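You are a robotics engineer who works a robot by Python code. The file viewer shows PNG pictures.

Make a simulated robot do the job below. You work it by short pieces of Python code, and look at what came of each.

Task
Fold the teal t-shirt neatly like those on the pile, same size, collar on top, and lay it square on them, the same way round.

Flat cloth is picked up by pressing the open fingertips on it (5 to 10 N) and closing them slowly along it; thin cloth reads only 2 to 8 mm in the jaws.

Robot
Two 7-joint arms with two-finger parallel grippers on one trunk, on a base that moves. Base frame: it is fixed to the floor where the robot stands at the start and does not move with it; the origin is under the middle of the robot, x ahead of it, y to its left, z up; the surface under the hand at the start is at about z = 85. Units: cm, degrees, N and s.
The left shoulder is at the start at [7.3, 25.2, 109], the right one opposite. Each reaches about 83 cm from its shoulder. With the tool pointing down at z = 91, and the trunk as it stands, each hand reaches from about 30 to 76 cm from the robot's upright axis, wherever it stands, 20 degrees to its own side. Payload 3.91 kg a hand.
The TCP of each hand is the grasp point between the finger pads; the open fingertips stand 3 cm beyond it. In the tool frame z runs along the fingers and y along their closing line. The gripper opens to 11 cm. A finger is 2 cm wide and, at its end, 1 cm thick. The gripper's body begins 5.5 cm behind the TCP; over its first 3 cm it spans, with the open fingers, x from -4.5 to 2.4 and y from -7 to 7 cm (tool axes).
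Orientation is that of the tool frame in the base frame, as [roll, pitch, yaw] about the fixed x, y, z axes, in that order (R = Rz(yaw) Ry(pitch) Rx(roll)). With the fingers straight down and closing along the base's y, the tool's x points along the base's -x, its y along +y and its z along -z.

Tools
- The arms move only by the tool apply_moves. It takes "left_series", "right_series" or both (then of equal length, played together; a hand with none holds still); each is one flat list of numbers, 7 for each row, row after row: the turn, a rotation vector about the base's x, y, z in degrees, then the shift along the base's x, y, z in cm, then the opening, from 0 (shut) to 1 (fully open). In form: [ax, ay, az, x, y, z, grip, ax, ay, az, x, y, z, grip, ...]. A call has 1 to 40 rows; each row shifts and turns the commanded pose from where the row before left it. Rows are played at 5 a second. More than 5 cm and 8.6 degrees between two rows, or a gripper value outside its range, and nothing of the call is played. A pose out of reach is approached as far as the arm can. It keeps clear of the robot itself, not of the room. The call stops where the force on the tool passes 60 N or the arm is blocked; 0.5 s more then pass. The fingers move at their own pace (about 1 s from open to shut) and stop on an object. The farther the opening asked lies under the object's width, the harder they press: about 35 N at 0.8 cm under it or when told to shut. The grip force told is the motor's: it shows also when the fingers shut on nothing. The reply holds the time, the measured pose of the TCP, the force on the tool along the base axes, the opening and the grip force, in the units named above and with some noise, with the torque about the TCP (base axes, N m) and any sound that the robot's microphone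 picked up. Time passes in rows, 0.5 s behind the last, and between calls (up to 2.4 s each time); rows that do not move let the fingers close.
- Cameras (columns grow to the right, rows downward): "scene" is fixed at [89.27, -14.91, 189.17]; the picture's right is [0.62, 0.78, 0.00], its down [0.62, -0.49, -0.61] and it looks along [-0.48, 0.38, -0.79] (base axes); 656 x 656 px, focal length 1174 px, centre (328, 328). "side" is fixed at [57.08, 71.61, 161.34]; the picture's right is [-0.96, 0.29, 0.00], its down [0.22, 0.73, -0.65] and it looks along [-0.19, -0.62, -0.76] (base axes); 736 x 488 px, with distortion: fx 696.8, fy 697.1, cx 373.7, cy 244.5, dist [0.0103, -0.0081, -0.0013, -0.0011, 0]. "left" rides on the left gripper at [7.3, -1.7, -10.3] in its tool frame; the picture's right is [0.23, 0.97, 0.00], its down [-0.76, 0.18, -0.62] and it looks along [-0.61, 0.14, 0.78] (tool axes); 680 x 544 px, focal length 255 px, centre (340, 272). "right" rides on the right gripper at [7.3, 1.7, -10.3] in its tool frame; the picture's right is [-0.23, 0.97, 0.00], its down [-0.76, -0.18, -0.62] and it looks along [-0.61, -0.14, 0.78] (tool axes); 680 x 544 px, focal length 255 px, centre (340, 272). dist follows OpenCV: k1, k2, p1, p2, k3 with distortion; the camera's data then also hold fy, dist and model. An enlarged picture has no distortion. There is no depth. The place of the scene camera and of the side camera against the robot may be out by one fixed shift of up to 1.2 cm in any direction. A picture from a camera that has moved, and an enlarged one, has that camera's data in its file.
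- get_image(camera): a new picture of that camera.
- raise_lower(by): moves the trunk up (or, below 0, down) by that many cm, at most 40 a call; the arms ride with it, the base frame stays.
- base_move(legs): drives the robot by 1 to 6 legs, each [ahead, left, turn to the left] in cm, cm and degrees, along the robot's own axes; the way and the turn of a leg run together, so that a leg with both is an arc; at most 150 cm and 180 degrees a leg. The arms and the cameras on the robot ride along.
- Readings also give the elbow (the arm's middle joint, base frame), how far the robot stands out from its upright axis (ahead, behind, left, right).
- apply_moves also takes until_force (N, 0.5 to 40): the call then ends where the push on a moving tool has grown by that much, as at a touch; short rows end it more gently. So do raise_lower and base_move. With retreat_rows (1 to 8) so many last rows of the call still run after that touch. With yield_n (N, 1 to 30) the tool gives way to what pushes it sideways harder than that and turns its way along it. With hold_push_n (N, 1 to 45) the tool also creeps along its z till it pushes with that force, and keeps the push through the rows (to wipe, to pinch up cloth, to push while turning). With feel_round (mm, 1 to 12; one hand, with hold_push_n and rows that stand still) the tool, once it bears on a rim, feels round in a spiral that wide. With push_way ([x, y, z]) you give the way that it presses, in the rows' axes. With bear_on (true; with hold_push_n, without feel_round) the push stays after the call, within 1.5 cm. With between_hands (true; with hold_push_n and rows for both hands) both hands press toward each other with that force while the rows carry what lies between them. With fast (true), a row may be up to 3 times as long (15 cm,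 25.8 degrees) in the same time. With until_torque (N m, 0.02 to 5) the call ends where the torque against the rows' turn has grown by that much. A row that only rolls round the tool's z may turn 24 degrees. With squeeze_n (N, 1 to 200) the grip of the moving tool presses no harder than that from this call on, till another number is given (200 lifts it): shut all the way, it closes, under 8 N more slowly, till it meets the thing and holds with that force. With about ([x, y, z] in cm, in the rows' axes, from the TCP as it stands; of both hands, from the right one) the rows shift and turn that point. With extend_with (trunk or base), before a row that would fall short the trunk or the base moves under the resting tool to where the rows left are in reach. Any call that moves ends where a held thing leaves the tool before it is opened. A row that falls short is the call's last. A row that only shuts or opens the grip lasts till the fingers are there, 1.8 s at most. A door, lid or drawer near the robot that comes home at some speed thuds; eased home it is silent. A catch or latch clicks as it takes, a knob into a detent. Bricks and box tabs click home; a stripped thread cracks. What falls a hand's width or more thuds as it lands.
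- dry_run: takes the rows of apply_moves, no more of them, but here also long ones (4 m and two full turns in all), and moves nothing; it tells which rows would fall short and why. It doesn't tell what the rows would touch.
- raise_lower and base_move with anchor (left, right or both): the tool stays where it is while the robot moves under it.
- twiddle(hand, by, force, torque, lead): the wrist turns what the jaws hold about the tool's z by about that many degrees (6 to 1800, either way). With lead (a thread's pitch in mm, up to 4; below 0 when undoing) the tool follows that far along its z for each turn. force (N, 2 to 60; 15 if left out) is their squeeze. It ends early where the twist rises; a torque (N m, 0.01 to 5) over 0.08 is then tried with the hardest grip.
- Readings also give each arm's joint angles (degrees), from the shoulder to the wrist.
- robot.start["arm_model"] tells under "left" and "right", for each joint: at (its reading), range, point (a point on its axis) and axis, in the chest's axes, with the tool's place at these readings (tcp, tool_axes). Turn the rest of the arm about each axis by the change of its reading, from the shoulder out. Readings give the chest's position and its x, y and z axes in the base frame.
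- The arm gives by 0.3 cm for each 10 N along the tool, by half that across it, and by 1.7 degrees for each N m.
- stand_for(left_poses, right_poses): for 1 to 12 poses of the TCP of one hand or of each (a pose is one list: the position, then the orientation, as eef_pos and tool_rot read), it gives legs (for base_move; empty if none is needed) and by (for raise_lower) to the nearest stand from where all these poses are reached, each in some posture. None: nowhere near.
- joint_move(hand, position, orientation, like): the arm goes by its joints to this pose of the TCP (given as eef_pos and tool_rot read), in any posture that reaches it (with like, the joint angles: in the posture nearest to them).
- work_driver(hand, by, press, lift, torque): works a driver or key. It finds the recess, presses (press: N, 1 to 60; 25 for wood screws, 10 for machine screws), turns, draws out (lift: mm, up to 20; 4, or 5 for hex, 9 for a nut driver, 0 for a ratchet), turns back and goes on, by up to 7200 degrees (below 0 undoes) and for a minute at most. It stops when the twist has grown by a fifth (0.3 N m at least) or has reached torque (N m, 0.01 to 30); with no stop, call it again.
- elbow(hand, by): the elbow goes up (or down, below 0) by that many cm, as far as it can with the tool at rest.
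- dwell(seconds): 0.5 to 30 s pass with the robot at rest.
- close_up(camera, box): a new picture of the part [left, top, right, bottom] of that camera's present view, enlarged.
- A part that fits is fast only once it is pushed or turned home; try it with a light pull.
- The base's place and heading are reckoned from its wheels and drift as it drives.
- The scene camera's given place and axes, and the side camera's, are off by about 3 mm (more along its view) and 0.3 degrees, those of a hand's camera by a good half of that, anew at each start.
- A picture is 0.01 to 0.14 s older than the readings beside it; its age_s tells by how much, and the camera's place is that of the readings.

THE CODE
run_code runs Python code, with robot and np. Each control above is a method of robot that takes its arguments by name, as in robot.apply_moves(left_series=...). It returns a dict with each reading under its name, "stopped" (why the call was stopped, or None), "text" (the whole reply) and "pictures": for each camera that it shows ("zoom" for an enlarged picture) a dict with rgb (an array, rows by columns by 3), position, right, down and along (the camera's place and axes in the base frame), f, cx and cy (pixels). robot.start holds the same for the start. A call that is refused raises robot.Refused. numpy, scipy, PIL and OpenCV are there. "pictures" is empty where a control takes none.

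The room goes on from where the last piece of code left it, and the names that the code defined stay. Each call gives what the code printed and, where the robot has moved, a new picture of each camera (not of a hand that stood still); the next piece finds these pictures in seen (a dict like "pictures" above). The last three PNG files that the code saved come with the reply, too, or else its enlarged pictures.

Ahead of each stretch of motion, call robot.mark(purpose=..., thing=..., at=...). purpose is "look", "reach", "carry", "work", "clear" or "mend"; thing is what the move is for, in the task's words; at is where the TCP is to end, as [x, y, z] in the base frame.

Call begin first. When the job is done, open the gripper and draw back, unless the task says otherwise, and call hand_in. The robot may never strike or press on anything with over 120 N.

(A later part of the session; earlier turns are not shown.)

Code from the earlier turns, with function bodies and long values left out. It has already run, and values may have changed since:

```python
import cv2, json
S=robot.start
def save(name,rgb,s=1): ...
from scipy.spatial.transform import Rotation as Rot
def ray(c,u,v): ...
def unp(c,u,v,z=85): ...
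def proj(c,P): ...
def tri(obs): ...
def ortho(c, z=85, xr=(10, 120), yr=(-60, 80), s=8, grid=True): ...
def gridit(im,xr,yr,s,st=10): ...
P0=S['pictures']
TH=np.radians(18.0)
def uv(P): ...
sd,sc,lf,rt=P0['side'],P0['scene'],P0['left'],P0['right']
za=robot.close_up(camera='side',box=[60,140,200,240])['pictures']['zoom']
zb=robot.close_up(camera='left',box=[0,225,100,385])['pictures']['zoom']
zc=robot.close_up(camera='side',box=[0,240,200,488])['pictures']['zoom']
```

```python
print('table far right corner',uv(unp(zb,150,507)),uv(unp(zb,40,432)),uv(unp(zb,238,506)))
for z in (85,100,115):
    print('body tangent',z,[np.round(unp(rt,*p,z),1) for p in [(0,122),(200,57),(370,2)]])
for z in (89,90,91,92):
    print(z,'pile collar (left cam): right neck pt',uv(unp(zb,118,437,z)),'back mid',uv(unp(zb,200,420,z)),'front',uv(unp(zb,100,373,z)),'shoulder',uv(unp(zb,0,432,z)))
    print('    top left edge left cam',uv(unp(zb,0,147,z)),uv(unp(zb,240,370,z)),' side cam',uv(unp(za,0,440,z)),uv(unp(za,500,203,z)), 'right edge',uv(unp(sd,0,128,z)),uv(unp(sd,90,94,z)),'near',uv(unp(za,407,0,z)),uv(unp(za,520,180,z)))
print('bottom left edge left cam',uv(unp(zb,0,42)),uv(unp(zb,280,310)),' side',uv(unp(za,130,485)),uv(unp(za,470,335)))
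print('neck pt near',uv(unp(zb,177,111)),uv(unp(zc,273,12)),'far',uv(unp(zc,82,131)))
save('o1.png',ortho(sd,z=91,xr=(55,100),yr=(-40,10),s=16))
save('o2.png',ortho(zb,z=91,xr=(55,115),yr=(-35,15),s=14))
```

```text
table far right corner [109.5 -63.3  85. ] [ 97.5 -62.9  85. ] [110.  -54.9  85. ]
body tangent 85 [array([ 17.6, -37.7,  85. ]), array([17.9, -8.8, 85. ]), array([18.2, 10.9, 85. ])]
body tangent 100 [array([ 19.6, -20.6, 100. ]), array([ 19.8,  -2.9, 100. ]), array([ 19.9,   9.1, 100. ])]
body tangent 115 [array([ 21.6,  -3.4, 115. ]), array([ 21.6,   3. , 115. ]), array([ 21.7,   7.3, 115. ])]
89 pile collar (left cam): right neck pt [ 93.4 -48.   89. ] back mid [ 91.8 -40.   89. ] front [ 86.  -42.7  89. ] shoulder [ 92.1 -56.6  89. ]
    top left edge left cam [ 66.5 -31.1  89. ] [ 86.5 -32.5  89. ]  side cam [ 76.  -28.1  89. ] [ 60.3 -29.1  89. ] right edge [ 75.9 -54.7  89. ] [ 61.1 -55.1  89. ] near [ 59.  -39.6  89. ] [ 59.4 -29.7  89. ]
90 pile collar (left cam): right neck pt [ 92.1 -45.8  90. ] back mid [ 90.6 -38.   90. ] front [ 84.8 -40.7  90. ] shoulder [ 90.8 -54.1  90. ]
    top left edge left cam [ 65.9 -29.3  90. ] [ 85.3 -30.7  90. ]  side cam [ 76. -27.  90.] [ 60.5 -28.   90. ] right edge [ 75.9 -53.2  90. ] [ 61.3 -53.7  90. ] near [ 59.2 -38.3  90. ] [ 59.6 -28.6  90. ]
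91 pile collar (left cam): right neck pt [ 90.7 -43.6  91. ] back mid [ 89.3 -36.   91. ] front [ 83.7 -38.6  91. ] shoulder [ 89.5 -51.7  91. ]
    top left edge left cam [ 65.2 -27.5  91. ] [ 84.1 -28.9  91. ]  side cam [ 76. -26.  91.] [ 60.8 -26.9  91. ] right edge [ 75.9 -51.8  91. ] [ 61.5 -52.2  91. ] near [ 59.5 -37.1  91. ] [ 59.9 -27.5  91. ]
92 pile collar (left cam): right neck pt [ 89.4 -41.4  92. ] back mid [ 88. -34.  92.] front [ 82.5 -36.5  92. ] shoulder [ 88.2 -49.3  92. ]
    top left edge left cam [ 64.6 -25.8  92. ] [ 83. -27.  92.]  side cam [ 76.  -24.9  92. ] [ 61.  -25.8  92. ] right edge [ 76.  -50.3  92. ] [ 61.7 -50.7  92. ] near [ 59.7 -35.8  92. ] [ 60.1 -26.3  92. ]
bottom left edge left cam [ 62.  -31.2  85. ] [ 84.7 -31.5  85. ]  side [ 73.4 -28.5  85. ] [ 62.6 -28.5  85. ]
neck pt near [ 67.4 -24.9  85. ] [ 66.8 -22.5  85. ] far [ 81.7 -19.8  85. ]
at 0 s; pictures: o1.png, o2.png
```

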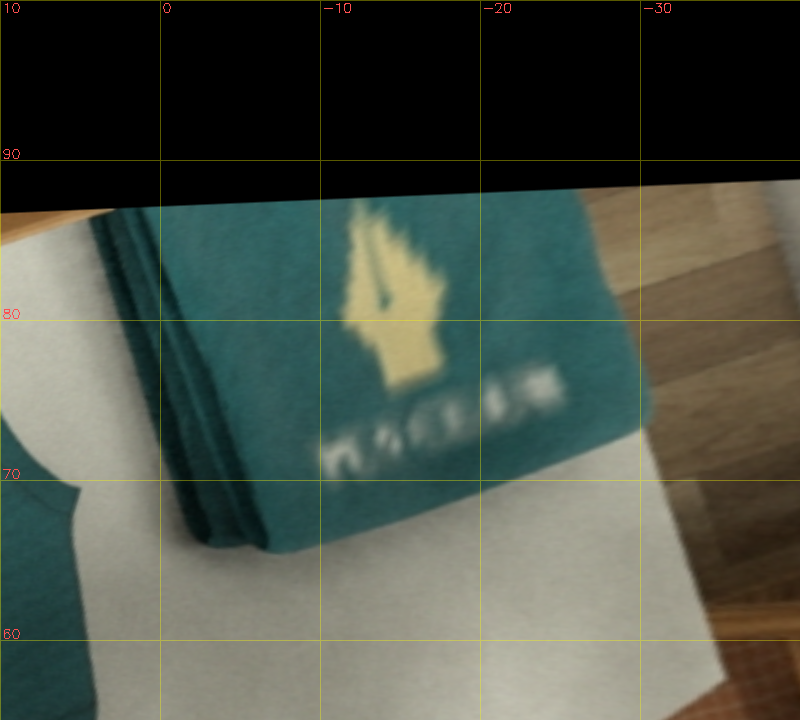

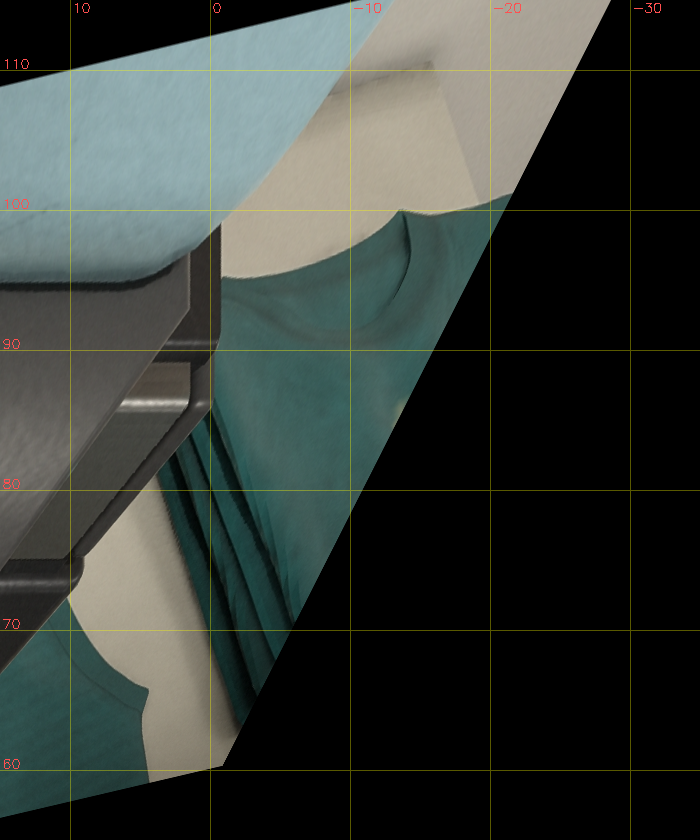

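```python
from scipy.optimize import least_squares
AM=S['arm_model']
def fk_chest(h,q):
    m=AM[h]; R=np.eye(3); t=np.zeros(3); pts=[]
    for i in range(7):
        p=np.array(m['point'][i]); a=np.array(m['axis'][i]); a=a/np.linalg.norm(a)
        pts.append(R@p+t)
        Ri=Rot.from_rotvec(a*np.radians(q[i]-m['at'][i])).as_matrix()
        t=t+R@(p-Ri@p); R=R@Ri
    return R@np.array(m['tcp'])+t, R@np.array(m['tool_axes']).T, np.array(pts)
CP=np.array(S['chest position']); CA=np.array(S['chest axes']).T
for h in ('left','right'):
    p,R,pts=fk_chest(h,S[h+'_joint angles'])
    print(h,np.round(CP+CA@p,1),np.round(Rot.from_matrix(CA@R).as_euler('xyz',degrees=True),1)); print(np.round(CP+pts@CA.T,1))
    m=AM[h]; pp=np.array(m['point']); print(np.linalg.norm(pp[3]-pp[1]),np.linalg.norm(pp[5]-pp[3]),np.linalg.norm(np.array(m['tcp'])-pp[5]))
# body silhouette from side cam on planes y=const
def unp_y(c,u,v,y):
    p,d=ray(c,u,v); return np.round(p+d*(y-p[1])/d[1],1)
for y in (0,8,15):
    print(y,[unp_y(sd,*p,y) for p in [(478,25),(512,108),(530,140),(553,152),(550,185),(512,220),(450,265)]])
r=robot.dry_run(right_series=[0,0,0,40,-30,-25,1]); print(r['text'])
r=robot.dry_run(right_series=[0,0,0,45,-30,-25,1]); print(r['text'])
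r=robot.dry_run(right_series=[0,0,0,-6,-5,-20,1]); print(r['text'])
r=robot.dry_run(right_series=[0,0,90,-6,-5,-20,1]); print(r['text'])
print(r.keys())
```

```text
left [ 36.1  49.7 117.1] [-179.7    0.2  179.8]
[[  7.3  18.2 109. ]
 [  7.3  25.2 109. ]
 [  6.   33.  115.1]
 [  5.8  51.3 129.9]
 [ 15.5  52.3 133.2]
 [ 36.   49.8 136.1]
 [ 36.1  49.7 130.6]]
33.418622054178115 30.865104892094568 18.993917447435642
right [ 30.    4.6 113.2] [179.7   0.2 179.5]
[[  7.3 -18.2 109. ]
 [  7.3 -25.2 109. ]
 [ 15.9 -26.1 114. ]
 [ 35.7 -25.3 126.5]
 [ 35.5 -15.5 129.4]
 [ 29.9   4.5 132.2]
 [ 29.9   4.5 126.7]]
33.41787545610882 30.86404542505729 18.995941671841383
0 [array([ 21.8,   0. , 112.5]), array([14.7,  0. , 97.8]), array([10.5,  0. , 90.7]), array([ 5.9,  0. , 87.1]), array([ 4.8,  0. , 79.5]), array([10.6,  0. , 72.7]), array([21.3,  0. , 64.1])]
8 [array([ 25.7,   8. , 117.9]), array([ 19.4,   8. , 104.9]), array([15.7,  8. , 98.6]), array([11.6,  8. , 95.4]), array([10.6,  8. , 88.6]), array([15.8,  8. , 82.6]), array([25.3,  8. , 75. ])]
15 [array([ 29.2,  15. , 122.7]), array([ 23.6,  15. , 111.1]), array([ 20.3,  15. , 105.5]), array([ 16.6,  15. , 102.6]), array([15.7, 15. , 96.6]), array([20.3, 15. , 91.2]), array([28.8, 15. , 84.5])]
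every row is in reach
right hand would fall short: row 1 (row 1: joint 7 at its end (1 is at the shoulder); short by 4.4 cm and 0.0 degrees; no clear posture reaches the last pose from here; it does with the base 10.0 cm ahead and 0.0 to the left; it does with the tool turned by [0.0, -30.0, 0.0] degrees about the base axes; with extend_with the robot looks for a place from which the rows are in reach)
right hand would fall short: row 1 (row 1: the arm would meet the robot's body; short by 15.4 cm and 0.0 degrees; the last pose is in reach with the trunk moved by 5.0 cm; with extend_with the robot looks for a place from which the rows are in reach)
right hand would fall short: row 1 (row 1: the arm would meet the robot's body; short by 15.0 cm and 63.0 degrees; the last pose is in reach with the trunk moved by 5.0 cm; with extend_with the robot looks for a place from which the rows are in reach)
dict_keys(['stopped', 'text', 'right hand would fall short', 'pictures'])
at 0 s; pictures: scene, side
```

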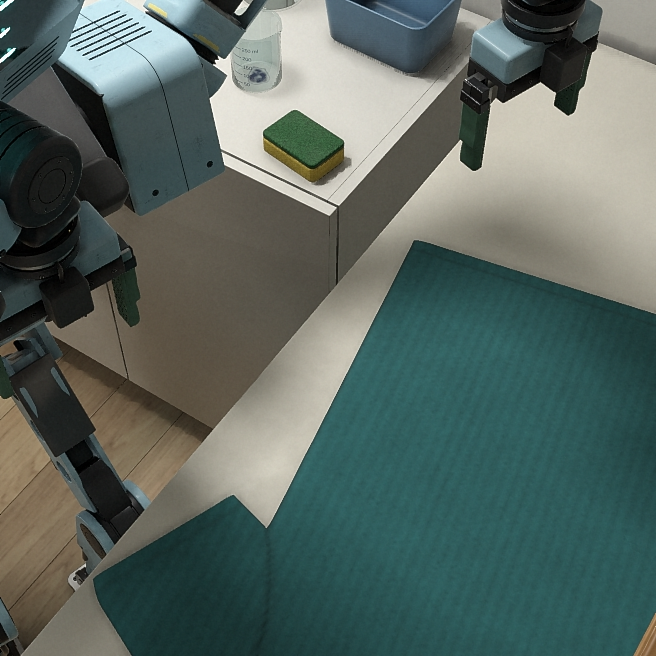

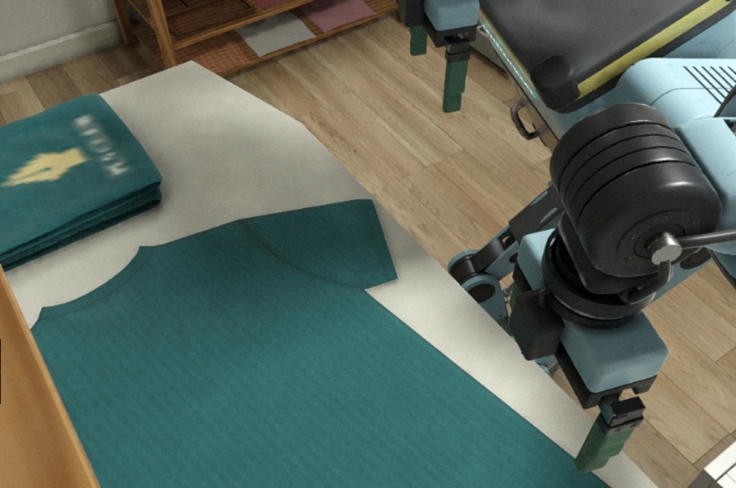

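```python
R0=np.diag([-1.,1,-1])
def Rz(a): return Rot.from_euler('z',a,degrees=True).as_matrix()
def Ry(a): return Rot.from_euler('y',a,degrees=True).as_matrix()
def Rx(a): return Rot.from_euler('x',a,degrees=True).as_matrix()
def toolR(yaw,pitch=0,roll=0):
    # yaw: heading in which the hand camera looks; pitch>0: fingers point toward that heading; roll>0: fingers point to the left of it
    return Rz(yaw)@Ry(-pitch)@Rx(roll)@R0
def ik(h,p,R,q0,w=0.02):
    lim=np.array(AM[h]['range']); pc=CA.T@(np.array(p)-CP); Rc=CA.T@R
    q0=np.clip(np.array(q0,float),lim[:,0]+.1,lim[:,1]-.1)
    def f(q):
        a,b,_=fk_chest(h,q)
        return np.r_[a-pc,Rot.from_matrix(b@Rc.T).as_rotvec()*30,w*(q-q0)/5]
    s=least_squares(f,q0,bounds=(lim[:,0],lim[:,1]),max_nfev=60)
    a,b,pts=fk_chest(h,s.x)
    return s.x,np.linalg.norm(f(s.x)[:6]),CP+pts@CA.T
def track(h,p,R,n=8,q=None,p0=None,Rs=None):
    q=np.array(S[h+'_joint angles']) if q is None else q
    a,b,_=fk_chest(h,q); p0=CP+CA@a; Rs=CA@b
    rv=Rot.from_matrix(R@Rs.T).as_rotvec()
    for i in range(1,n+1):
        q,e,pts=ik(h,p0+(np.array(p)-p0)*i/n,Rot.from_rotvec(rv*i/n).as_matrix()@Rs,q)
    return q,e,pts
for h,sg in (('right',-1),('left',1)):
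  for P in ([45,sg*22,88],[68,sg*22,88]):
    for yaw in (-90,0,90):
        q,e,pts=track(h,P,toolR(yaw))
        d=np.array(P)-S[h+'_eef_pos']
        r=robot.dry_run(**{h+'_series':[0,0,yaw,*d,1]})
        print(h,P,yaw,np.round(q),round(e,2),'elbow',np.round(pts[3]),'|',r['text'][:150])
```

```text
right [45, -22, 88] -90 [ 132.   50. -107.  119.  -88.   79.  -23.] 0.0 elbow [ 31. -49. 113.] | every row is in reach
right [45, -22, 88] 0 [ 123.   51.  -96.  119.  -91.   85. -112.] 0.0 elbow [ 31. -49. 110.] | every row is in reach
right [45, -22, 88] 90 [ 160.   28. -147.  131.  -96.   44. -172.] 7.96 elbow [ 32. -39. 126.] | right hand would fall short: row 1 (row 1: joint 7 at its end (1 is at the shoulder); short by 7.8 cm and 18.0 degrees; another posture of the arm rea
right [68, -22, 88] -90 [ 123.   20. -102.   48.  -80.   83.  -62.] 0.0 elbow [ 40. -34. 110.] | every row is in reach
right [68, -22, 88] 0 [ 121.   20.  -95.   48.  -87.   86. -152.] 0.0 elbow [ 40. -34. 109.] | every row is in reach
right [68, -22, 88] 90 [ 149.   20. -147.  101. -103.   37. -172.] 17.98 elbow [ 36. -35. 122.] | right hand would fall short: row 1 (row 1: joint 7 at its end (1 is at the shoulder); short by 19.3 cm and 34.0 degrees; another posture of the arm re
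left [45, 22, 88] -90 [-19. 147.  34. 119. 111. -50. -29.] 0.0 elbow [ 31.  42. 126.] | every row is in reach
left [45, 22, 88] 0 [-19. 147.  34. 119. 111. -50.  61.] 0.0 elbow [ 31.  42. 126.] | every row is in reach
left [45, 22, 88] 90 [-19. 147.  34. 119. 111. -50. 151.] 0.0 elbow [ 31.  42. 126.] | every row is in reach
left [68, 22, 88] -90 [-62. 147.  90.  70.  88. -84. -53.] 4.73 elbow [ 37.  41. 108.] | left hand would fall short: row 1 (row 1: joint 2 at its end (1 is at the shoulder); short by 7.1 cm and 12.0 degrees; another posture of the arm reac
left [68, 22, 88] 0 [-62. 147.  90.  70.  88. -84.  37.] 4.73 elbow [ 37.  41. 108.] | left hand would fall short: row 1 (row 1: joint 2 at its end (1 is at the shoulder); short by 7.0 cm and 0.0 degrees; another posture of the arm reach
left [68, 22, 88] 90 [-62. 147.  90.  70.  88. -84. 127.] 4.73 elbow [ 37.  41. 108.] | left hand would fall short: row 1 (row 1: joint 2 at its end (1 is at the shoulder); short by 7.0 cm and 12.0 degrees; another posture of the arm reac
at 0 s; pictures: scene, side
```

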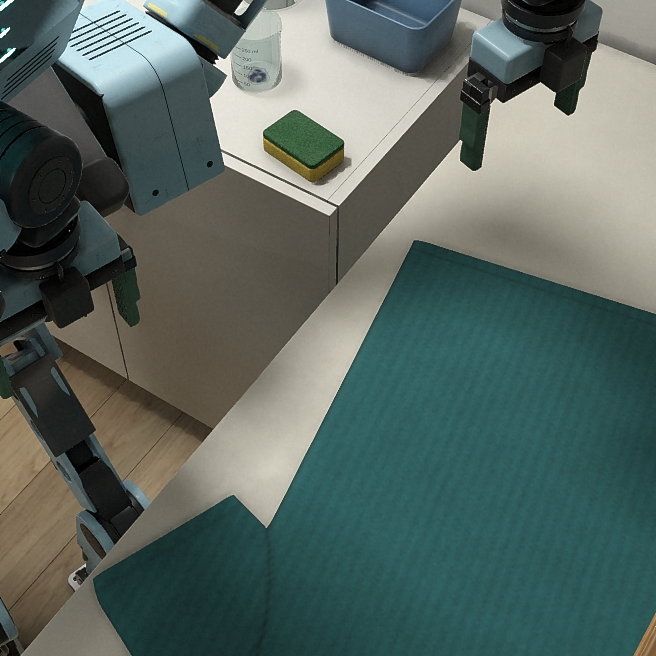

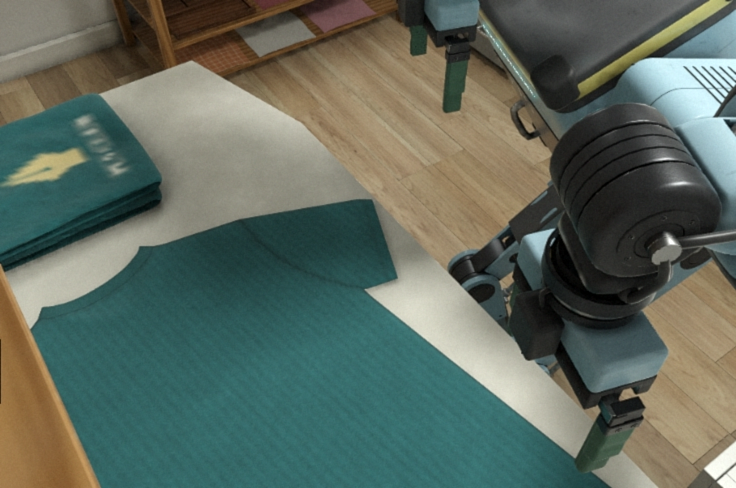

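```python
rng=np.random.default_rng(0)
def allik(h,P,R,n=40):
    lim=np.array(AM[h]['range']); out=[]
    for i in range(n):
        q,e,pts=ik(h,P,R,rng.uniform(lim[:,0],lim[:,1]),w=0.003)
        if e<0.2: out.append((q,pts[3],np.min(np.minimum(q-lim[:,0],lim[:,1]-q))))
    out.sort(key=lambda o:-o[2]); return out
for P,yaw in (([68,22,88],0),([45,22,88],0)):
    print(P)
    for q,el,m in allik('left',P,toolR(yaw),50)[:12]: print('  ',np.round(q),np.round(el),round(m))
```

```text
[68, 22, 88]
   [ 127.   19. -112.   48.  108.  -80.   27.] [ 40.  33. 112.] 35
   [ 126.   19. -110.   48.  107.  -80.   27.] [ 40.  33. 111.] 35
   [120.  20. -94.  48.  92. -87.  28.] [ 40.  34. 109.] 28
   [119.  20. -92.  48.  91. -88.  28.] [ 40.  34. 108.] 27
   [113.  20. -77.  48.  78. -94.  28.] [ 39.  34. 106.] 21
   [ 118.   20.  -89.   48.  -92.   89. -152.] [ 40.  34. 108.] 20
   [ 120.   20.  -94.   48.  -88.   87. -152.] [ 40.  34. 109.] 20
   [ 123.   20. -102.   48.  -80.   83. -152.] [ 40.  34. 110.] 20
   [ 127.   19. -111.   48.  -73.   80. -153.] [ 40.  33. 111.] 19
   [ 110.   19.  -67.   48. -110.   97. -153.] [ 39.  33. 104.] 18
   [ 104.   15.  -49.   48. -127.  104. -157.] [ 39.  32. 101.] 11
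   [ 104.   15.  -49.   48.   53. -104.   23.] [ 39.  32. 101.] 11
[45, 22, 88]
   [ 124.   51.  -98.  119.  -90.   84. -112.] [ 31.  49. 110.] 25
   [ 118.   51.  -91.  119.  -93.   88. -113.] [ 30.  49. 108.] 25
   [ 141.   47. -119.  119.   96.  -72.   67.] [ 31.  48. 116.] 25
   [106.  50. -76. 119.  83. -97.  67.] [ 30.  49. 104.] 18
   [ 149.   43. -129.  119.  -80.   65. -114.] [ 31.  46. 120.] 18
   [103.  50. -72. 119.  82. -99.  67.] [ 30.  49. 103.] 16
   [  99.   49.  -67.  119.   80. -102.   66.] [ 30.  48. 101.] 13
   [ 153.   41. -134.  119.  -77.   61. -115.] [ 31.  45. 121.] 13
   [-26. 140.  44. 119. 104. -60.  65.] [ 31.  45. 122.] 7
   [ -24.  142.   41.  119.  -74.   57. -116.] [ 31.  44. 123.] 5
   [ 160.   34. -145.  119.  -70.   51. -118.] [ 31.  42. 125.] 2
   [ -21.  145.   37.  119.  -71.   53. -118.] [ 31.  43. 125.] 2
at 0 s; pictures: none, as the robot has not moved
```

```python
C18,S18=np.cos(TH),np.sin(TH)
def W(u,v,z=85.): return np.array([u*C18-v*S18,u*S18+v*C18,z])
def UV(P):
    P=np.asarray(P,float); return np.array([P[0]*C18+P[1]*S18,-P[0]*S18+P[1]*C18]+list(P[2:]))
def ortho(c,z=85.2,ur=(25,110),vr=(-65,65),s=9,grid=True,off=(0,0),st=10):
    # picture: up = +u, left = +v (table frame)
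    us=ur[1]-np.arange(int((ur[1]-ur[0])*s))/s; vs=vr[1]-np.arange(int((vr[1]-vr[0])*s))/s
    U,V=np.meshgrid(us-off[0],vs-off[1],indexing='ij')
    p=proj(c,np.stack([U*C18-V*S18,U*S18+V*C18,np.full_like(U,z)],-1)).astype(np.float32)
    im=cv2.remap(np.ascontiguousarray(c['rgb']).astype(np.uint8),p[...,0]-0.5,p[...,1]-0.5,cv2.INTER_LINEAR)
    return gridit(im,ur,vr,s,st) if grid else im
def tealmask(rgb):
    r=rgb.astype(float); return ((r[...,1]-r[...,0])/(r.sum(-1)/3+8)>0.35)&((r[...,2]-r[...,0])/(r.sum(-1)/3+8)>0.3)
def outline(c,z=85.2,eps=0.35,ur=(25,110),vr=(-65,65),s=10):
    m=tealmask(ortho(c,z,ur,vr,s,False)).astype(np.uint8)
    m=cv2.morphologyEx(m,cv2.MORPH_OPEN,np.ones((3,3)))
    cs,_=cv2.findContours(m,cv2.RETR_EXTERNAL,cv2.CHAIN_APPROX_NONE)
    out=[]
    for k in sorted(cs,key=cv2.contourArea,reverse=True)[:2]:
        if cv2.contourArea(k)<20*s*s: continue
        a=cv2.approxPolyDP(k,eps*s,True)[:,0]
        out.append(np.round(np.c_[ur[1]-a[:,1]/s,vr[1]-a[:,0]/s],1))
    return out
for k in ('scene','side','left','right'):
    print(k,outline(P0[k])[0].tolist())
save('o_right.png',ortho(rt))
```

```text
scene [[66.0, 46.7], [37.8, 41.4], [45.1, 0.8], [39.9, 1.6], [34.3, -12.6], [36.9, -14.7], [42.5, -16.6], [80.4, 8.5], [80.5, 14.0]]
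side [[81.7, -19.1], [83.9, -16.6], [83.9, 8.8], [38.0, 40.5], [38.3, 38.3], [39.3, 37.7], [38.8, 35.5], [45.0, 2.8], [44.4, 2.3], [39.8, 3.1], [34.6, -11.1], [36.6, -12.3], [51.9, -18.2], [63.3, -20.2], [66.7, -21.8], [69.5, -19.7], [73.3, -18.4], [77.9, -18.0]]
left [[85.5, 51.0], [37.1, 42.1], [44.7, 0.9], [39.6, 1.7], [36.8, -5.8], [50.5, -19.4], [51.1, -19.5], [51.3, -19.0], [52.2, -19.3], [51.8, -18.7], [52.2, -16.6], [51.6, -15.8], [52.2, -13.7], [53.0, -15.4], [52.4, -16.2], [53.1, -15.9], [53.4, -16.3], [52.9, -17.6], [53.5, -17.9], [53.4, -18.5], [52.8, -18.3], [52.9, -19.1], [54.0, -20.5], [57.6, -21.0], [58.2, -20.4], [59.3, -21.4], [61.1, -21.7], [60.9, -21.0], [63.2, -22.1], [64.5, -21.8], [64.3, -22.2], [66.5, -23.0], [67.1, -21.9], [67.6, -22.5], [68.3, -22.1], [67.7, -21.1], [68.1, -20.5], [68.9, -20.6], [68.7, -19.8], [69.8, -19.1], [69.4, -18.6], [70.0, -18.2], [71.1, -19.0], [70.7, -19.4], [71.2, -20.0], [70.1, -20.5], [70.5, -21.0], [73.5, -20.2], [74.1, -19.3], [75.1, -19.9], [74.5, -18.8], [75.0, -18.7], [74.6, -17.5], [73.0, -15.5], [71.4, -12.0], [71.6, -9.0], [60.7, 7.9], [60.6, 11.1], [57.4, 15.3], [57.1, 17.1], [58.2, 18.9], [63.7, 17.1], [77.8, 4.4], [78.8, 4.0], [88.2, 33.5], [88.2, 36.8]]
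right [[90.8, 25.8], [90.3, 26.3], [90.5, 27.5], [89.2, 32.3], [89.6, 32.9], [88.7, 35.0], [88.9, 36.7], [88.3, 36.8], [88.7, 37.7], [88.4, 38.8], [87.8, 38.8], [88.4, 39.7], [39.8, 32.6], [44.9, 4.9], [45.7, 6.5], [46.7, 7.2], [51.1, 8.6], [52.6, 10.8], [71.4, 18.4], [74.2, 20.8], [82.4, 24.3], [85.0, 24.5], [87.2, 24.0]]
at 0 s; pictures: o_right.png
```

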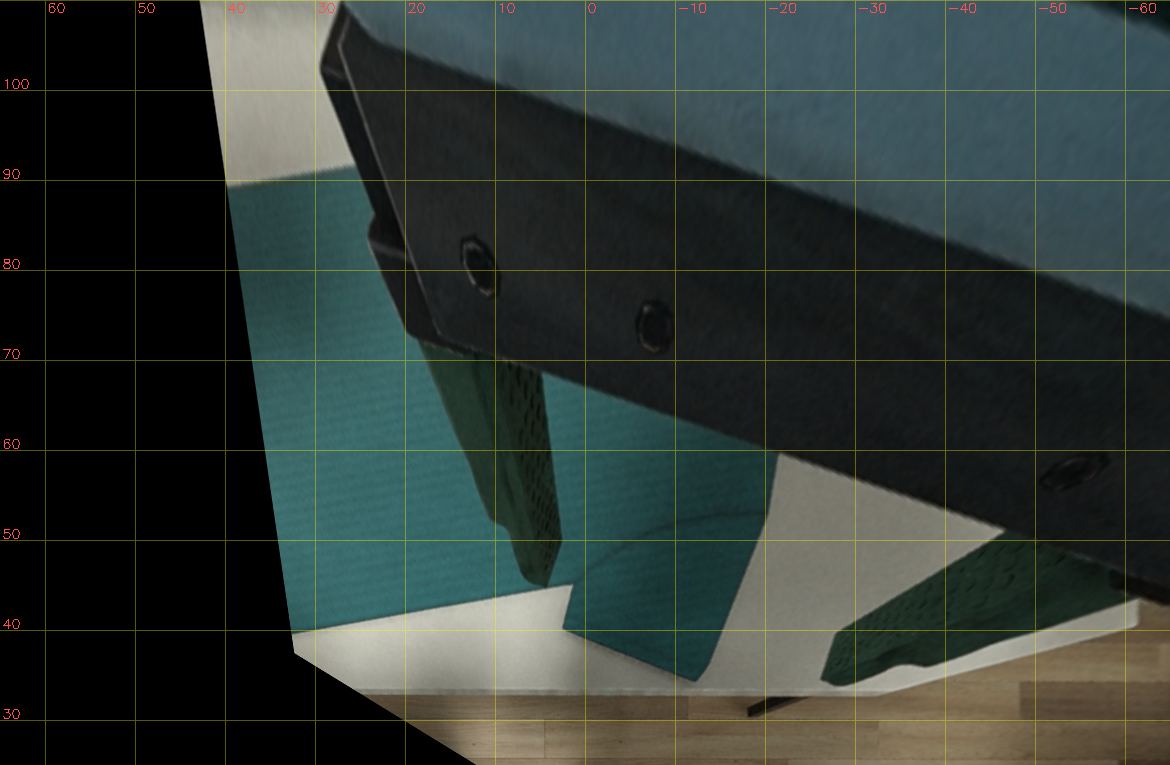

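```python
from scipy.interpolate import PchipInterpolator
ST=dict(S)
def upd(r):
    for k,v in r.items():
        if k!='pictures': ST[k]=v
    return r
def pose(h): return np.array(ST[h+'_eef_pos'],float),Rot.from_euler('xyz',ST[h+'_tool_rot'],degrees=True).as_matrix()
GR={'left':1.0,'right':1.0}
def eul(R): return Rot.from_matrix(R).as_euler('xyz',degrees=True).tolist()
def T(yaw,pitch=0,roll=0): return toolR(18+yaw,pitch,roll)   # yaw in the table frame
def plan(wps,step=3.5,rstep=7.0,start=None):
    # wps: {hand:[(p,R,grip),...]} equal length; smooth rows through them
    hs=list(wps); n=len(wps[hs[0]]); full={}
    for h in hs:
        p,R=pose(h) if start is None else start[h][:2]
        full[h]=[(p,R,GR[h])]+[(np.array(a,float),b,g) for a,b,g in wps[h]]
    ts=[0]
    for i in range(n):
        d=0.3
        for h in hs:
            a,b=full[h][i],full[h][i+1]
            d=max(d,np.linalg.norm(b[0]-a[0])/step,np.degrees(Rot.from_matrix(b[1]@a[1].T).magnitude())/rstep,abs(b[2]-a[2])/0.25)
        ts.append(ts[-1]+d)
    ts=np.array(ts); N=max(1,int(np.ceil(ts[-1])))
    while True:
        tt=np.linspace(0,ts[-1],N+1); out={}; ok=True
        for h in hs:
            Ps=np.array([f[0] for f in full[h]]); G=np.array([f[2] for f in full[h]])
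            P=PchipInterpolator(ts,Ps)(tt) if n>1 else Ps[0]+np.outer(tt/ts[-1],Ps[1]-Ps[0])
            Rs=Slerp(ts,Rot.from_matrix([f[1] for f in full[h]]))(np.clip(tt,0,ts[-1])); g=np.interp(tt,ts,G)
            rows=np.c_[np.degrees((Rs[1:]*Rs[:-1].inv()).as_rotvec()),np.diff(P,axis=0),np.clip(g[1:],0,1)]
            if np.linalg.norm(rows[:,:3],axis=1).max()>8.5 or np.linalg.norm(rows[:,3:6],axis=1).max()>4.95: ok=False
            out[h]=rows
        if ok: return out
        N+=1
from scipy.spatial.transform import Slerp
def ser(rows): return {h+'_series':[float(x) for x in np.asarray(r).ravel()] for h,r in rows.items()}
def show(r=None):
    if r is not None and r.get('stopped'): print('STOPPED:',r['stopped'])
    for h in ('left','right'):
        print(h,'uvz',np.round(UV(ST[h+'_eef_pos']),2),'rot',ST[h+'_tool_rot'],'F',ST[h+'_wrist_force'],'gap',ST[h+'_finger_gap'],'gf',ST[h+'_grasp_force'],'q',np.round(ST[h+'_joint angles']),'elbow',np.round(UV(ST[h+'_elbow'])))
    b=ST['robot x, y, heading']; print('t',ST['t'],'base uv',np.round(UV(b[:2]),1),'head',round(b[2]-18,1),'chest',ST['chest position'],ST['stands out'])
def play(rows,**kw):
    r=upd(robot.apply_moves(**ser(rows),**kw))
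    for h in rows: GR[h]=float(np.asarray(rows[h])[-1,6])
    return r
def dry(rows): return robot.dry_run(**ser(rows))['text']
def leg_to(u,v,head):
    b=ST['robot x, y, heading']; d=W(u,v)[:2]-np.array(b[:2]); th=np.radians(head+18-b[2])
    l=(Rz(-b[2]-np.degrees(th)/2)@np.r_[d,0])[:2]/np.sinc(th/2/np.pi)
    return [float(l[0]),float(l[1]),float(np.degrees(th))]
def rel(P,R,st):
    # world pose seen from stance st=(u,v,head), in the robot's own axes
    Q=Rz(-(18+st[2])); return Q@(np.array(P)-np.r_[W(st[0],st[1])[:2],0]),Q@R
def tonow(P,R,st):
    p,R=rel(P,R,st); b=ST['robot x, y, heading']; return Rz(b[2])@p+np.r_[b[:2],0],Rz(b[2])@R
Hc=np.array([61.5,46.4]); ANG=10.4
def SH(a,b,z=85.,Hc_=None,ang=None):
    H=Hc if Hc_ is None else Hc_; t=np.radians(ANG if ang is None else ang)
    q=H+a*np.array([np.sin(t),-np.cos(t)])+b*np.array([np.cos(t),np.sin(t)]); return W(q[0],q[1],z)
st1=(-8,7,5)
qL=np.array([125,45,-100,110,95,-85,-10.]); qR=np.array([124,51,-98,119,-90,84,-23.])
seqL=[(SH(2,-21.6,103),T(-80)),(SH(2,-21.6,88),T(-80)),(W(32,42,91),T(-90)),(W(40,42,96),T(-90)),(W(46,42,89),T(-90))]
seqR=[(SH(51,-32.6,103),T(-80)),(SH(51,-32.6,88),T(-80)),(W(23,-7,93),T(-90)),(W(40,-7,103),T(-90)),(W(58,-7,89),T(-90))]
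for h,q,sq in (('left',qL,seqL),('right',qR,seqR)):
    for P,R in sq:
        p,Rr=rel(P,R,st1); q,e,pts=ik(h,p,Rr,q); print(h,np.round(UV(P),1),np.round(p,1),np.round(q),round(e,2),np.round(pts[3]))
rows=plan({'right':[(*tonow(P,R,st1),0.4) for P,R in seqR]},step=4.9,rstep=8.4); print(len(rows['right']),dry(rows))
# swing of the left hand in a joint move
p,Rr=rel(*seqL[0],st1); qt,e,_=ik('left',p,Rr,qL); q0=np.array(S['left_joint angles'])
for s in np.linspace(0,1,9):
    a,b,pts=fk_chest('left',q0+(qt-q0)*s); print(np.round(CP+CA@a),np.round((CA@b)[:,2],2),np.round(UV(CP+CA@pts[3])))
print(leg_to(*st1))
```

```text
left [ 40.6  40.5 103. ] [ 51.4  29.2 103. ] [ 138.   52.  -92.   99.  103. -100.  -37.] 0.0 [ 29.  50. 116.]
left [40.6 40.5 88. ] [51.4 29.2 88. ] [124.  54. -99. 104.  91. -84. -36.] 0.0 [ 29.  50. 110.]
left [32. 42. 91.] [42.9 31.4 91. ] [128.  67. -97. 122.  93. -88. -40.] 0.0 [ 23.  55. 111.]
left [40. 42. 96.] [50.9 30.7 96. ] [132.  56. -94. 104.  97. -93. -48.] 0.0 [ 28.  51. 113.]
left [46. 42. 89.] [56.8 30.2 89. ] [124.  48. -97.  89.  93. -86. -54.] 0.0 [ 32.  48. 110.]
right [ 38.6  -9.6 103. ] [ 45.  -20.6 103. ] [138.  47. -88. 113. -73.  98. -27.] 0.0 [ 31. -48. 117.]
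right [38.6 -9.6 88. ] [ 45.  -20.6  88. ] [124.  49. -98. 118. -90.  84. -26.] 0.0 [ 31. -48. 110.]
right [23. -7. 93.] [ 29.7 -16.6  93. ] [133.  46. -95. 144. -81.  86.  13.] 1.22 [ 32. -47. 114.]
right [ 40.  -7. 103.] [ 46.6 -18.1 103. ] [138.  42. -89. 109. -73.  97. -17.] 0.0 [ 33. -45. 117.]
right [58. -7. 89.] [ 64.5 -19.7  89. ] [123.  25. -98.  64. -85.  85. -46.] 0.01 [ 39. -36. 110.]
36 right hand would fall short: row 23 (row 23: joint 4 at its end (1 is at the shoulder); short by 1.6 cm and 1.0 degrees; another posture of the arm reaches the last pose; with extend_with the robot looks for a place from which the rows are in reach)
[ 36.  50. 117.] [ 0. -0. -1.] [ 21.  47. 130.]
[ 34.  53. 113.] [ 0.04 -0.14 -0.99] [ 20.  51. 124.]
[ 35.  54. 108.] [ 0.06 -0.26 -0.96] [ 21.  53. 119.]
[ 37.  53. 103.] [ 0.05 -0.36 -0.93] [ 24.  54. 114.]
[ 40.  49. 100.] [ 0.01 -0.41 -0.91] [ 28.  53. 110.]
[44. 44. 99.] [-0.04 -0.4  -0.91] [ 32.  50. 108.]
[47. 39. 99.] [-0.07 -0.33 -0.94] [ 37.  47. 109.]
[ 50.  33. 101.] [-0.06 -0.19 -0.98] [ 41.  43. 111.]
[ 51.  29. 103.] [ 0. -0. -1.] [ 43.  38. 116.]
[-8.70724049550898, 6.011537927204202, 23.1]
at 0 s; pictures: scene, side
```

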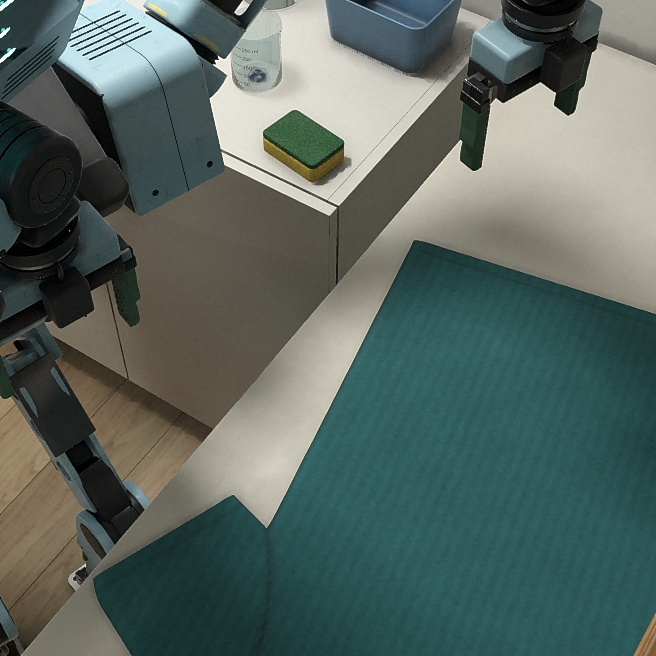

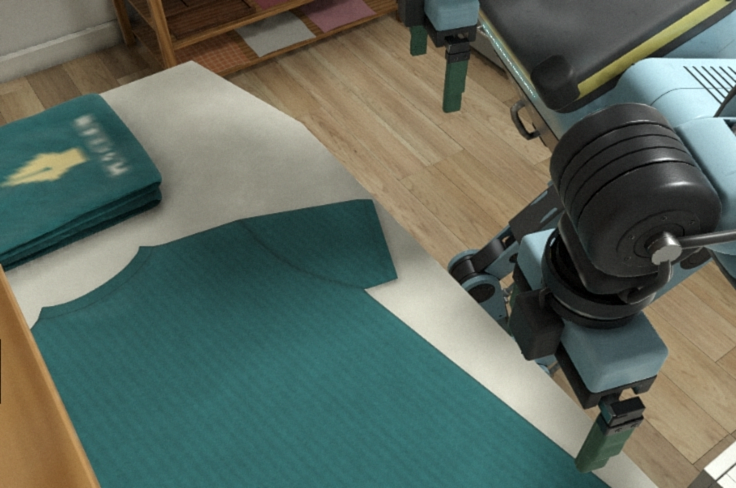

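```python
st1=(-9.5,7.5,2)
PL=SH(2,-21.6,103)
p,Rr=rel(PL,T(-80),st1); qt,e,_=ik('left',p,Rr,qL); print(np.round(qt),e)
pw,Rw=tonow(PL,T(-80),st1)
robot.mark(purpose='reach',thing='teal t-shirt, near hem corner and near sleeve',at=[float(x) for x in SH(2,-21.6,88)])
r=upd(robot.joint_move(hand='left',position=pw.tolist(),orientation=eul(Rw),like=qt.tolist())); show(r)
if not r['stopped']:
    r=upd(robot.base_move(legs=[leg_to(*st1)])); show(r); print(r['text'])
```

```text
[ 138.   54.  -92.   99.  102. -101.  -37.] 0.0017338646462900155
left uvz [ 58.32  13.87 102.97] rot [-180.0, 0.3, 98.0] F [-0.1, 0.0, 0.0] gap 11.02 gf 0.1 q [ 138.   55.  -91.   99.  102. -101.  -37.] elbow [ 42.  39. 115.]
right uvz [ 29.89  -4.89 113.12] rot [179.7, 0.1, 179.5] F [-0.3, 0.2, -0.3] gap 11.02 gf 0.1 q [151.   5. -75. 104. -56.  97. -74.] elbow [ 26. -35. 126.]
t 4.3 base uv [-0.1  0.1] head -18.1 chest [5.57, 0.01, 109.86] [58.0, 31.0, 58.0, 32.0]
left uvz [ 40.76  40.74 103.  ] rot [-179.9, 0.2, 118.3] F [0.0, 0.3, 0.3] gap 11.02 gf 0.1 q [ 138.   54.  -91.   99.  102. -101.  -37.] elbow [ 17.  59. 115.]
right uvz [ 20.62  13.26 113.12] rot [179.7, 0.1, -160.2] F [-0.3, 0.1, 0.0] gap 11.02 gf 0.2 q [146.   4. -70. 105. -60. 102. -71.] elbow [ 29. -15. 124.]
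t 6.9 base uv [-9.   7.5] head 2.3 chest [-5.79, 6.19, 109.99] [58.0, 31.0, 58.0, 32.0]
t: 6.9
left_eef_pos: [26.18, 51.34, 103.0]
left_tool_rot: [-179.9, 0.2, 118.3]
left_wrist_force: [0.0, 0.3, 0.3]
left_moment: [-0.04, 0.01, 0.0]
left_finger_gap: 11.02
left_grasp_force: 0.1
left_joint angles: [137.9, 54.5, -91.2, 98.8, 102.3, -101.1, -36.7]
left_elbow: [-2.2, 61.41, 115.37]
right_eef_pos: [15.51, 18.98, 113.12]
right_tool_rot: [179.7, 0.1, -160.2]
right_wrist_force: [-0.3, 0.1, 0.0]
right_moment: [-0.01, -0.03, 0.0]
right_finger_gap: 11.02
right_grasp_force: 0.2
right_joint angles: [145.5, 3.6, -70.2, 104.7, -59.9, 102.1, -70.6]
right_elbow: [32.28, -5.78, 124.0]
trunk travel left (down, up): [-35.4, 16.0]
robot x, y, heading: [-10.85, 4.34, 20.3]
stands out: [58.0, 31.0, 58.0, 32.0]
chest position: [-5.79, 6.19, 109.99]
chest axes: [[0.8083, 0.2996, -0.5069], [-0.3477, 0.9376, -0.0003], [0.4752, 0.1765, 0.862]]
at 7 s; pictures: scene, right, left, side
```

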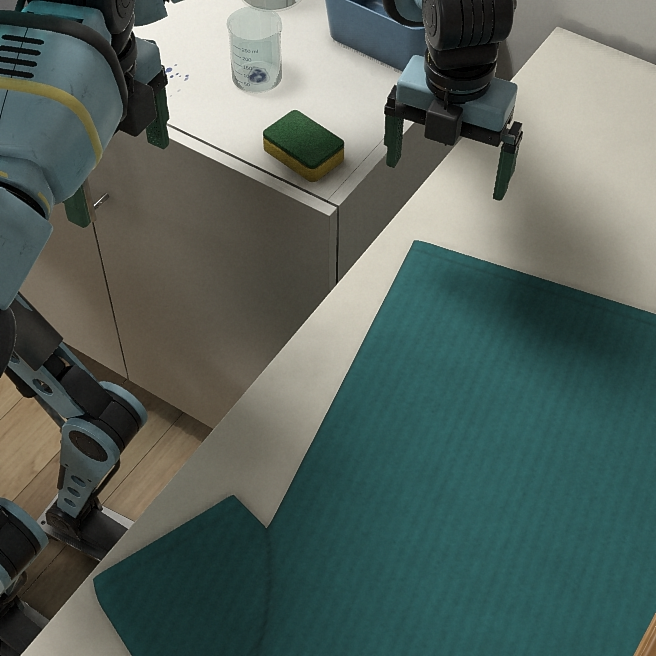

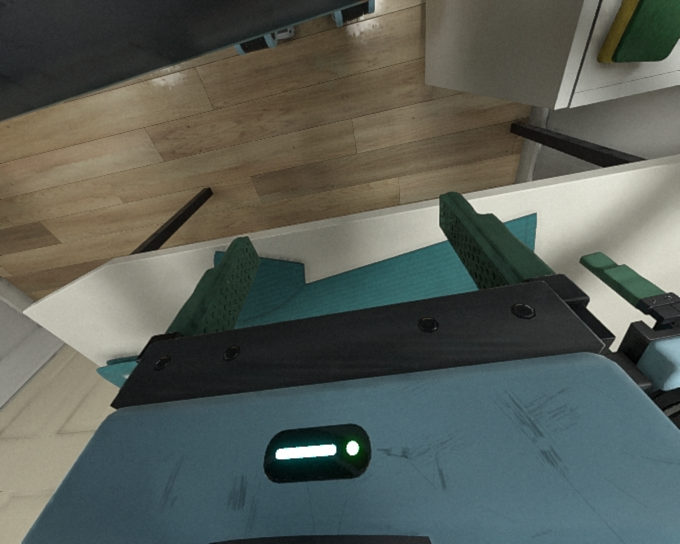

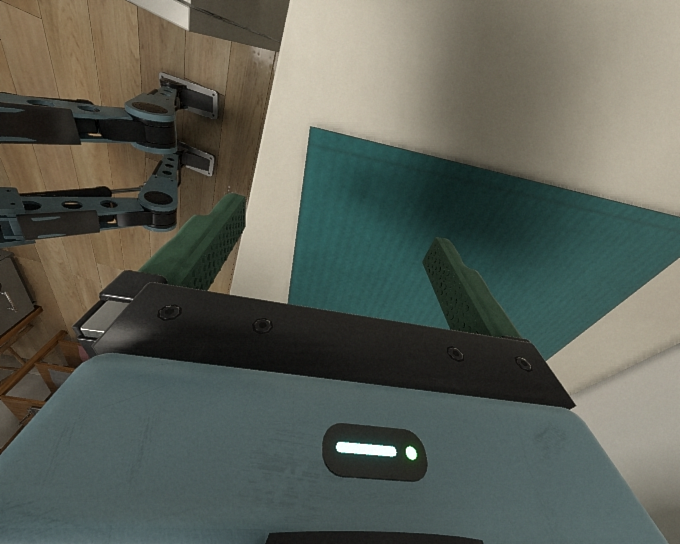

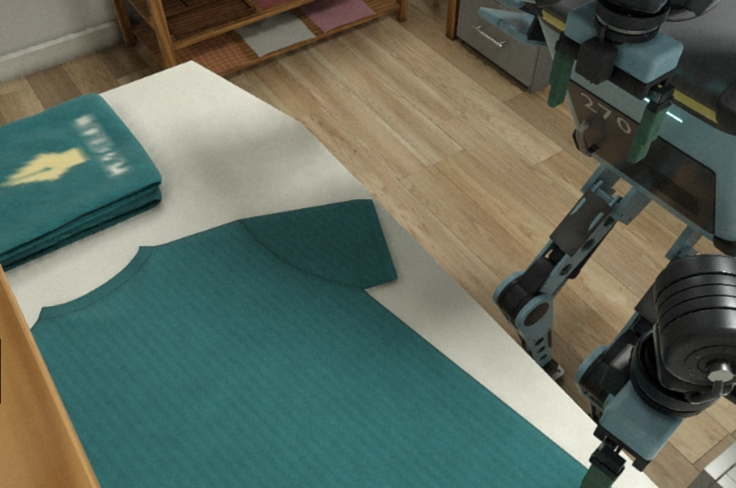

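```python
print('hem corner from left cam',np.round(UV(unp(seen['left'],310.5,126.5,85.2)),1),' right cam',np.round(UV(unp(seen['right'],537,212,85.2)),1))
PA={k:v for k,v in seen.items()}
g4=4/11
rows=plan({'left':[(SH(2,-21.6,100),T(-80),0.6),(SH(2,-21.6,95),T(-80),g4)],'right':[(W(33,-3,108),T(-45),0.6),(SH(51,-32.6,98),T(-80),g4)]})
print(len(rows['left']),dry(rows))
r=play(rows); show(r)
```

```text
hem corner from left cam [36.9 42.3 85.2]  right cam [37.5 42.7 85.2]
12 every row is in reach
left uvz [40.72 40.43 94.99] rot [-180.0, 0.1, 118.1] F [-0.3, 0.0, 0.0] gap 4.01 gf 0.1 q [130.  56. -94. 103.  96. -93. -36.] elbow [ 17.  60. 112.]
right uvz [38.64 -9.66 97.96] rot [-179.8, -0.2, 118.1] F [-0.5, 0.2, 0.3] gap 3.98 gf 0.2 q [133.  44. -92. 112. -79.  93. -30.] elbow [ 25. -37. 115.]
t 10.4 base uv [-9.   7.5] head 2.4 chest [-5.76, 6.19, 110.01] [57.0, 30.0, 58.0, 52.0]
at 10 s; pictures: scene, right, left, side
```

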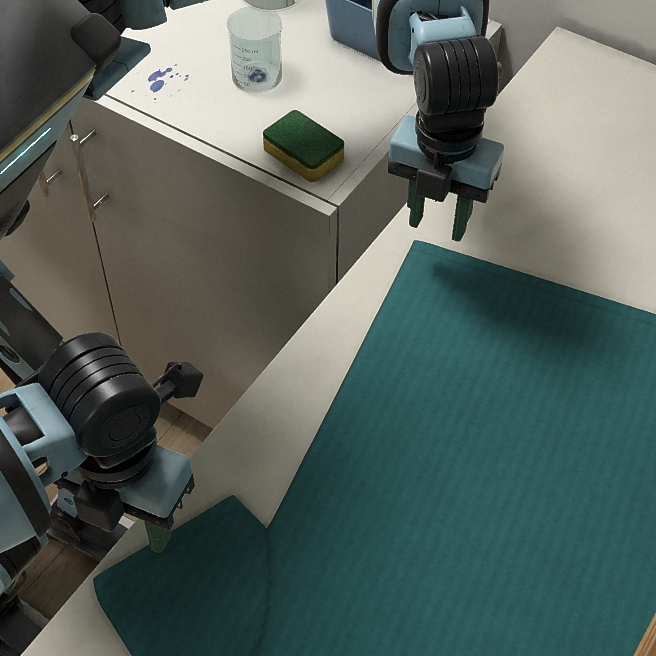

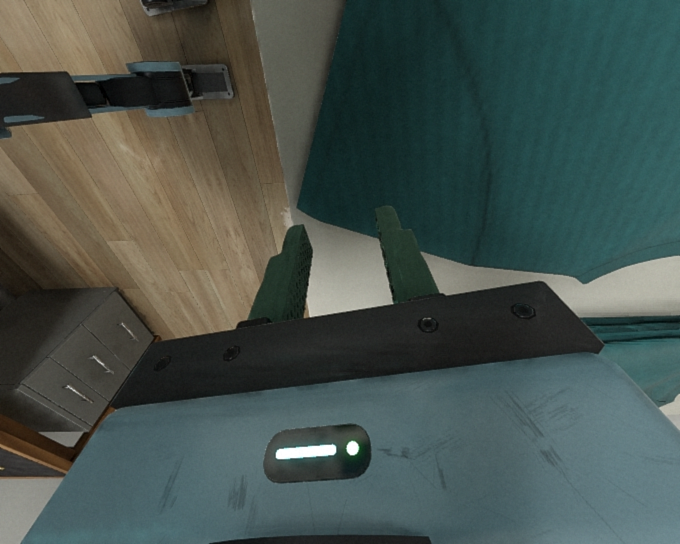

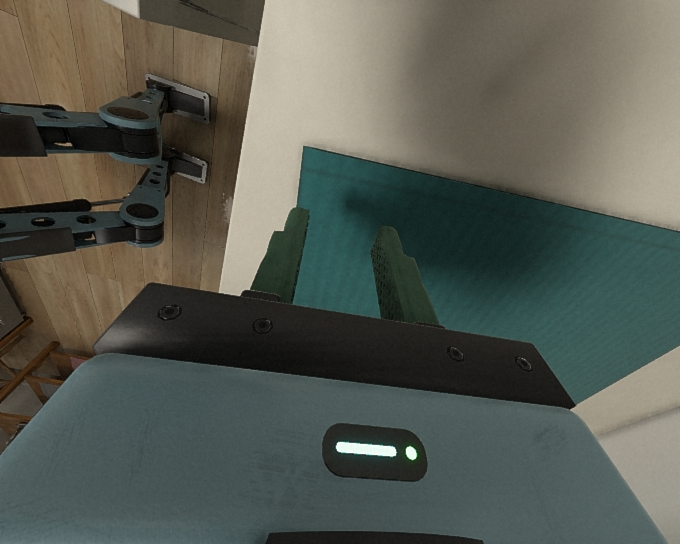

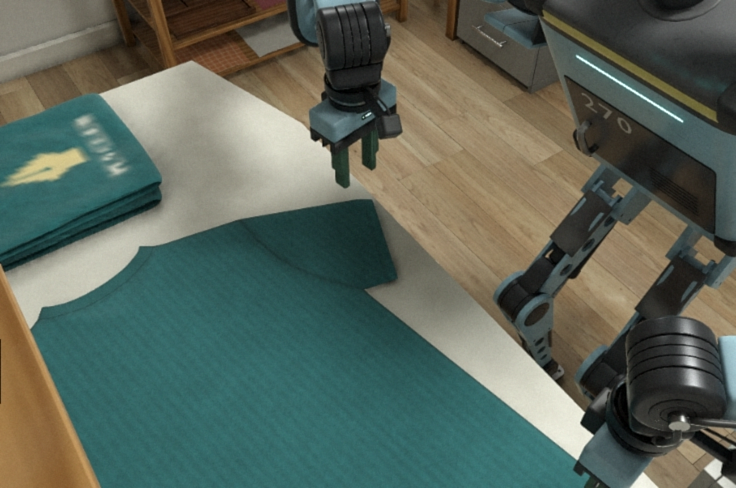

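```python
def marks(im,pts,ur,vr,s,col=(255,0,255)):
    for P in pts:
        q=UV(P); cv2.circle(im,(int((vr[1]-q[1])*s),int((ur[1]-q[0])*s)),2,col,-1)
    return im
def fingers(P,R,gap):
    out=[]
    for sg in (-1,1):
        for x in (-1,1):
            for y in (gap/2,gap/2+1): out.append(np.array(P)+R@np.array([x,sg*y,3]))
    return out
PB={k:v for k,v in seen.items()}
ur,vr=(30,55),(28,52)
a=marks(ortho(seen['left'],85.2,ur,vr,25,st=5),fingers(SH(2,-21.6,88),T(-80),4),ur,vr,25)
ur,vr=(30,55),(-22,4)
b=marks(ortho(seen['right'],85.2,ur,vr,25,st=5),fingers(SH(51,-32.6,88),T(-80),4),ur,vr,25)
save('a.png',np.hstack([a,b]))
zp=robot.close_up(camera='right',box=[570,290,680,420])['pictures']['zoom']; save('b.png',zp['rgb'])
print('hem',tri([(PB['left'],303.5,146),(PA['left'],310.5,126.5)]))
```

```text
hem (array([22.04780894, 51.98474807, 87.03738047]), [0.08, 0.08])
at 10 s; pictures: a.png, b.png
```

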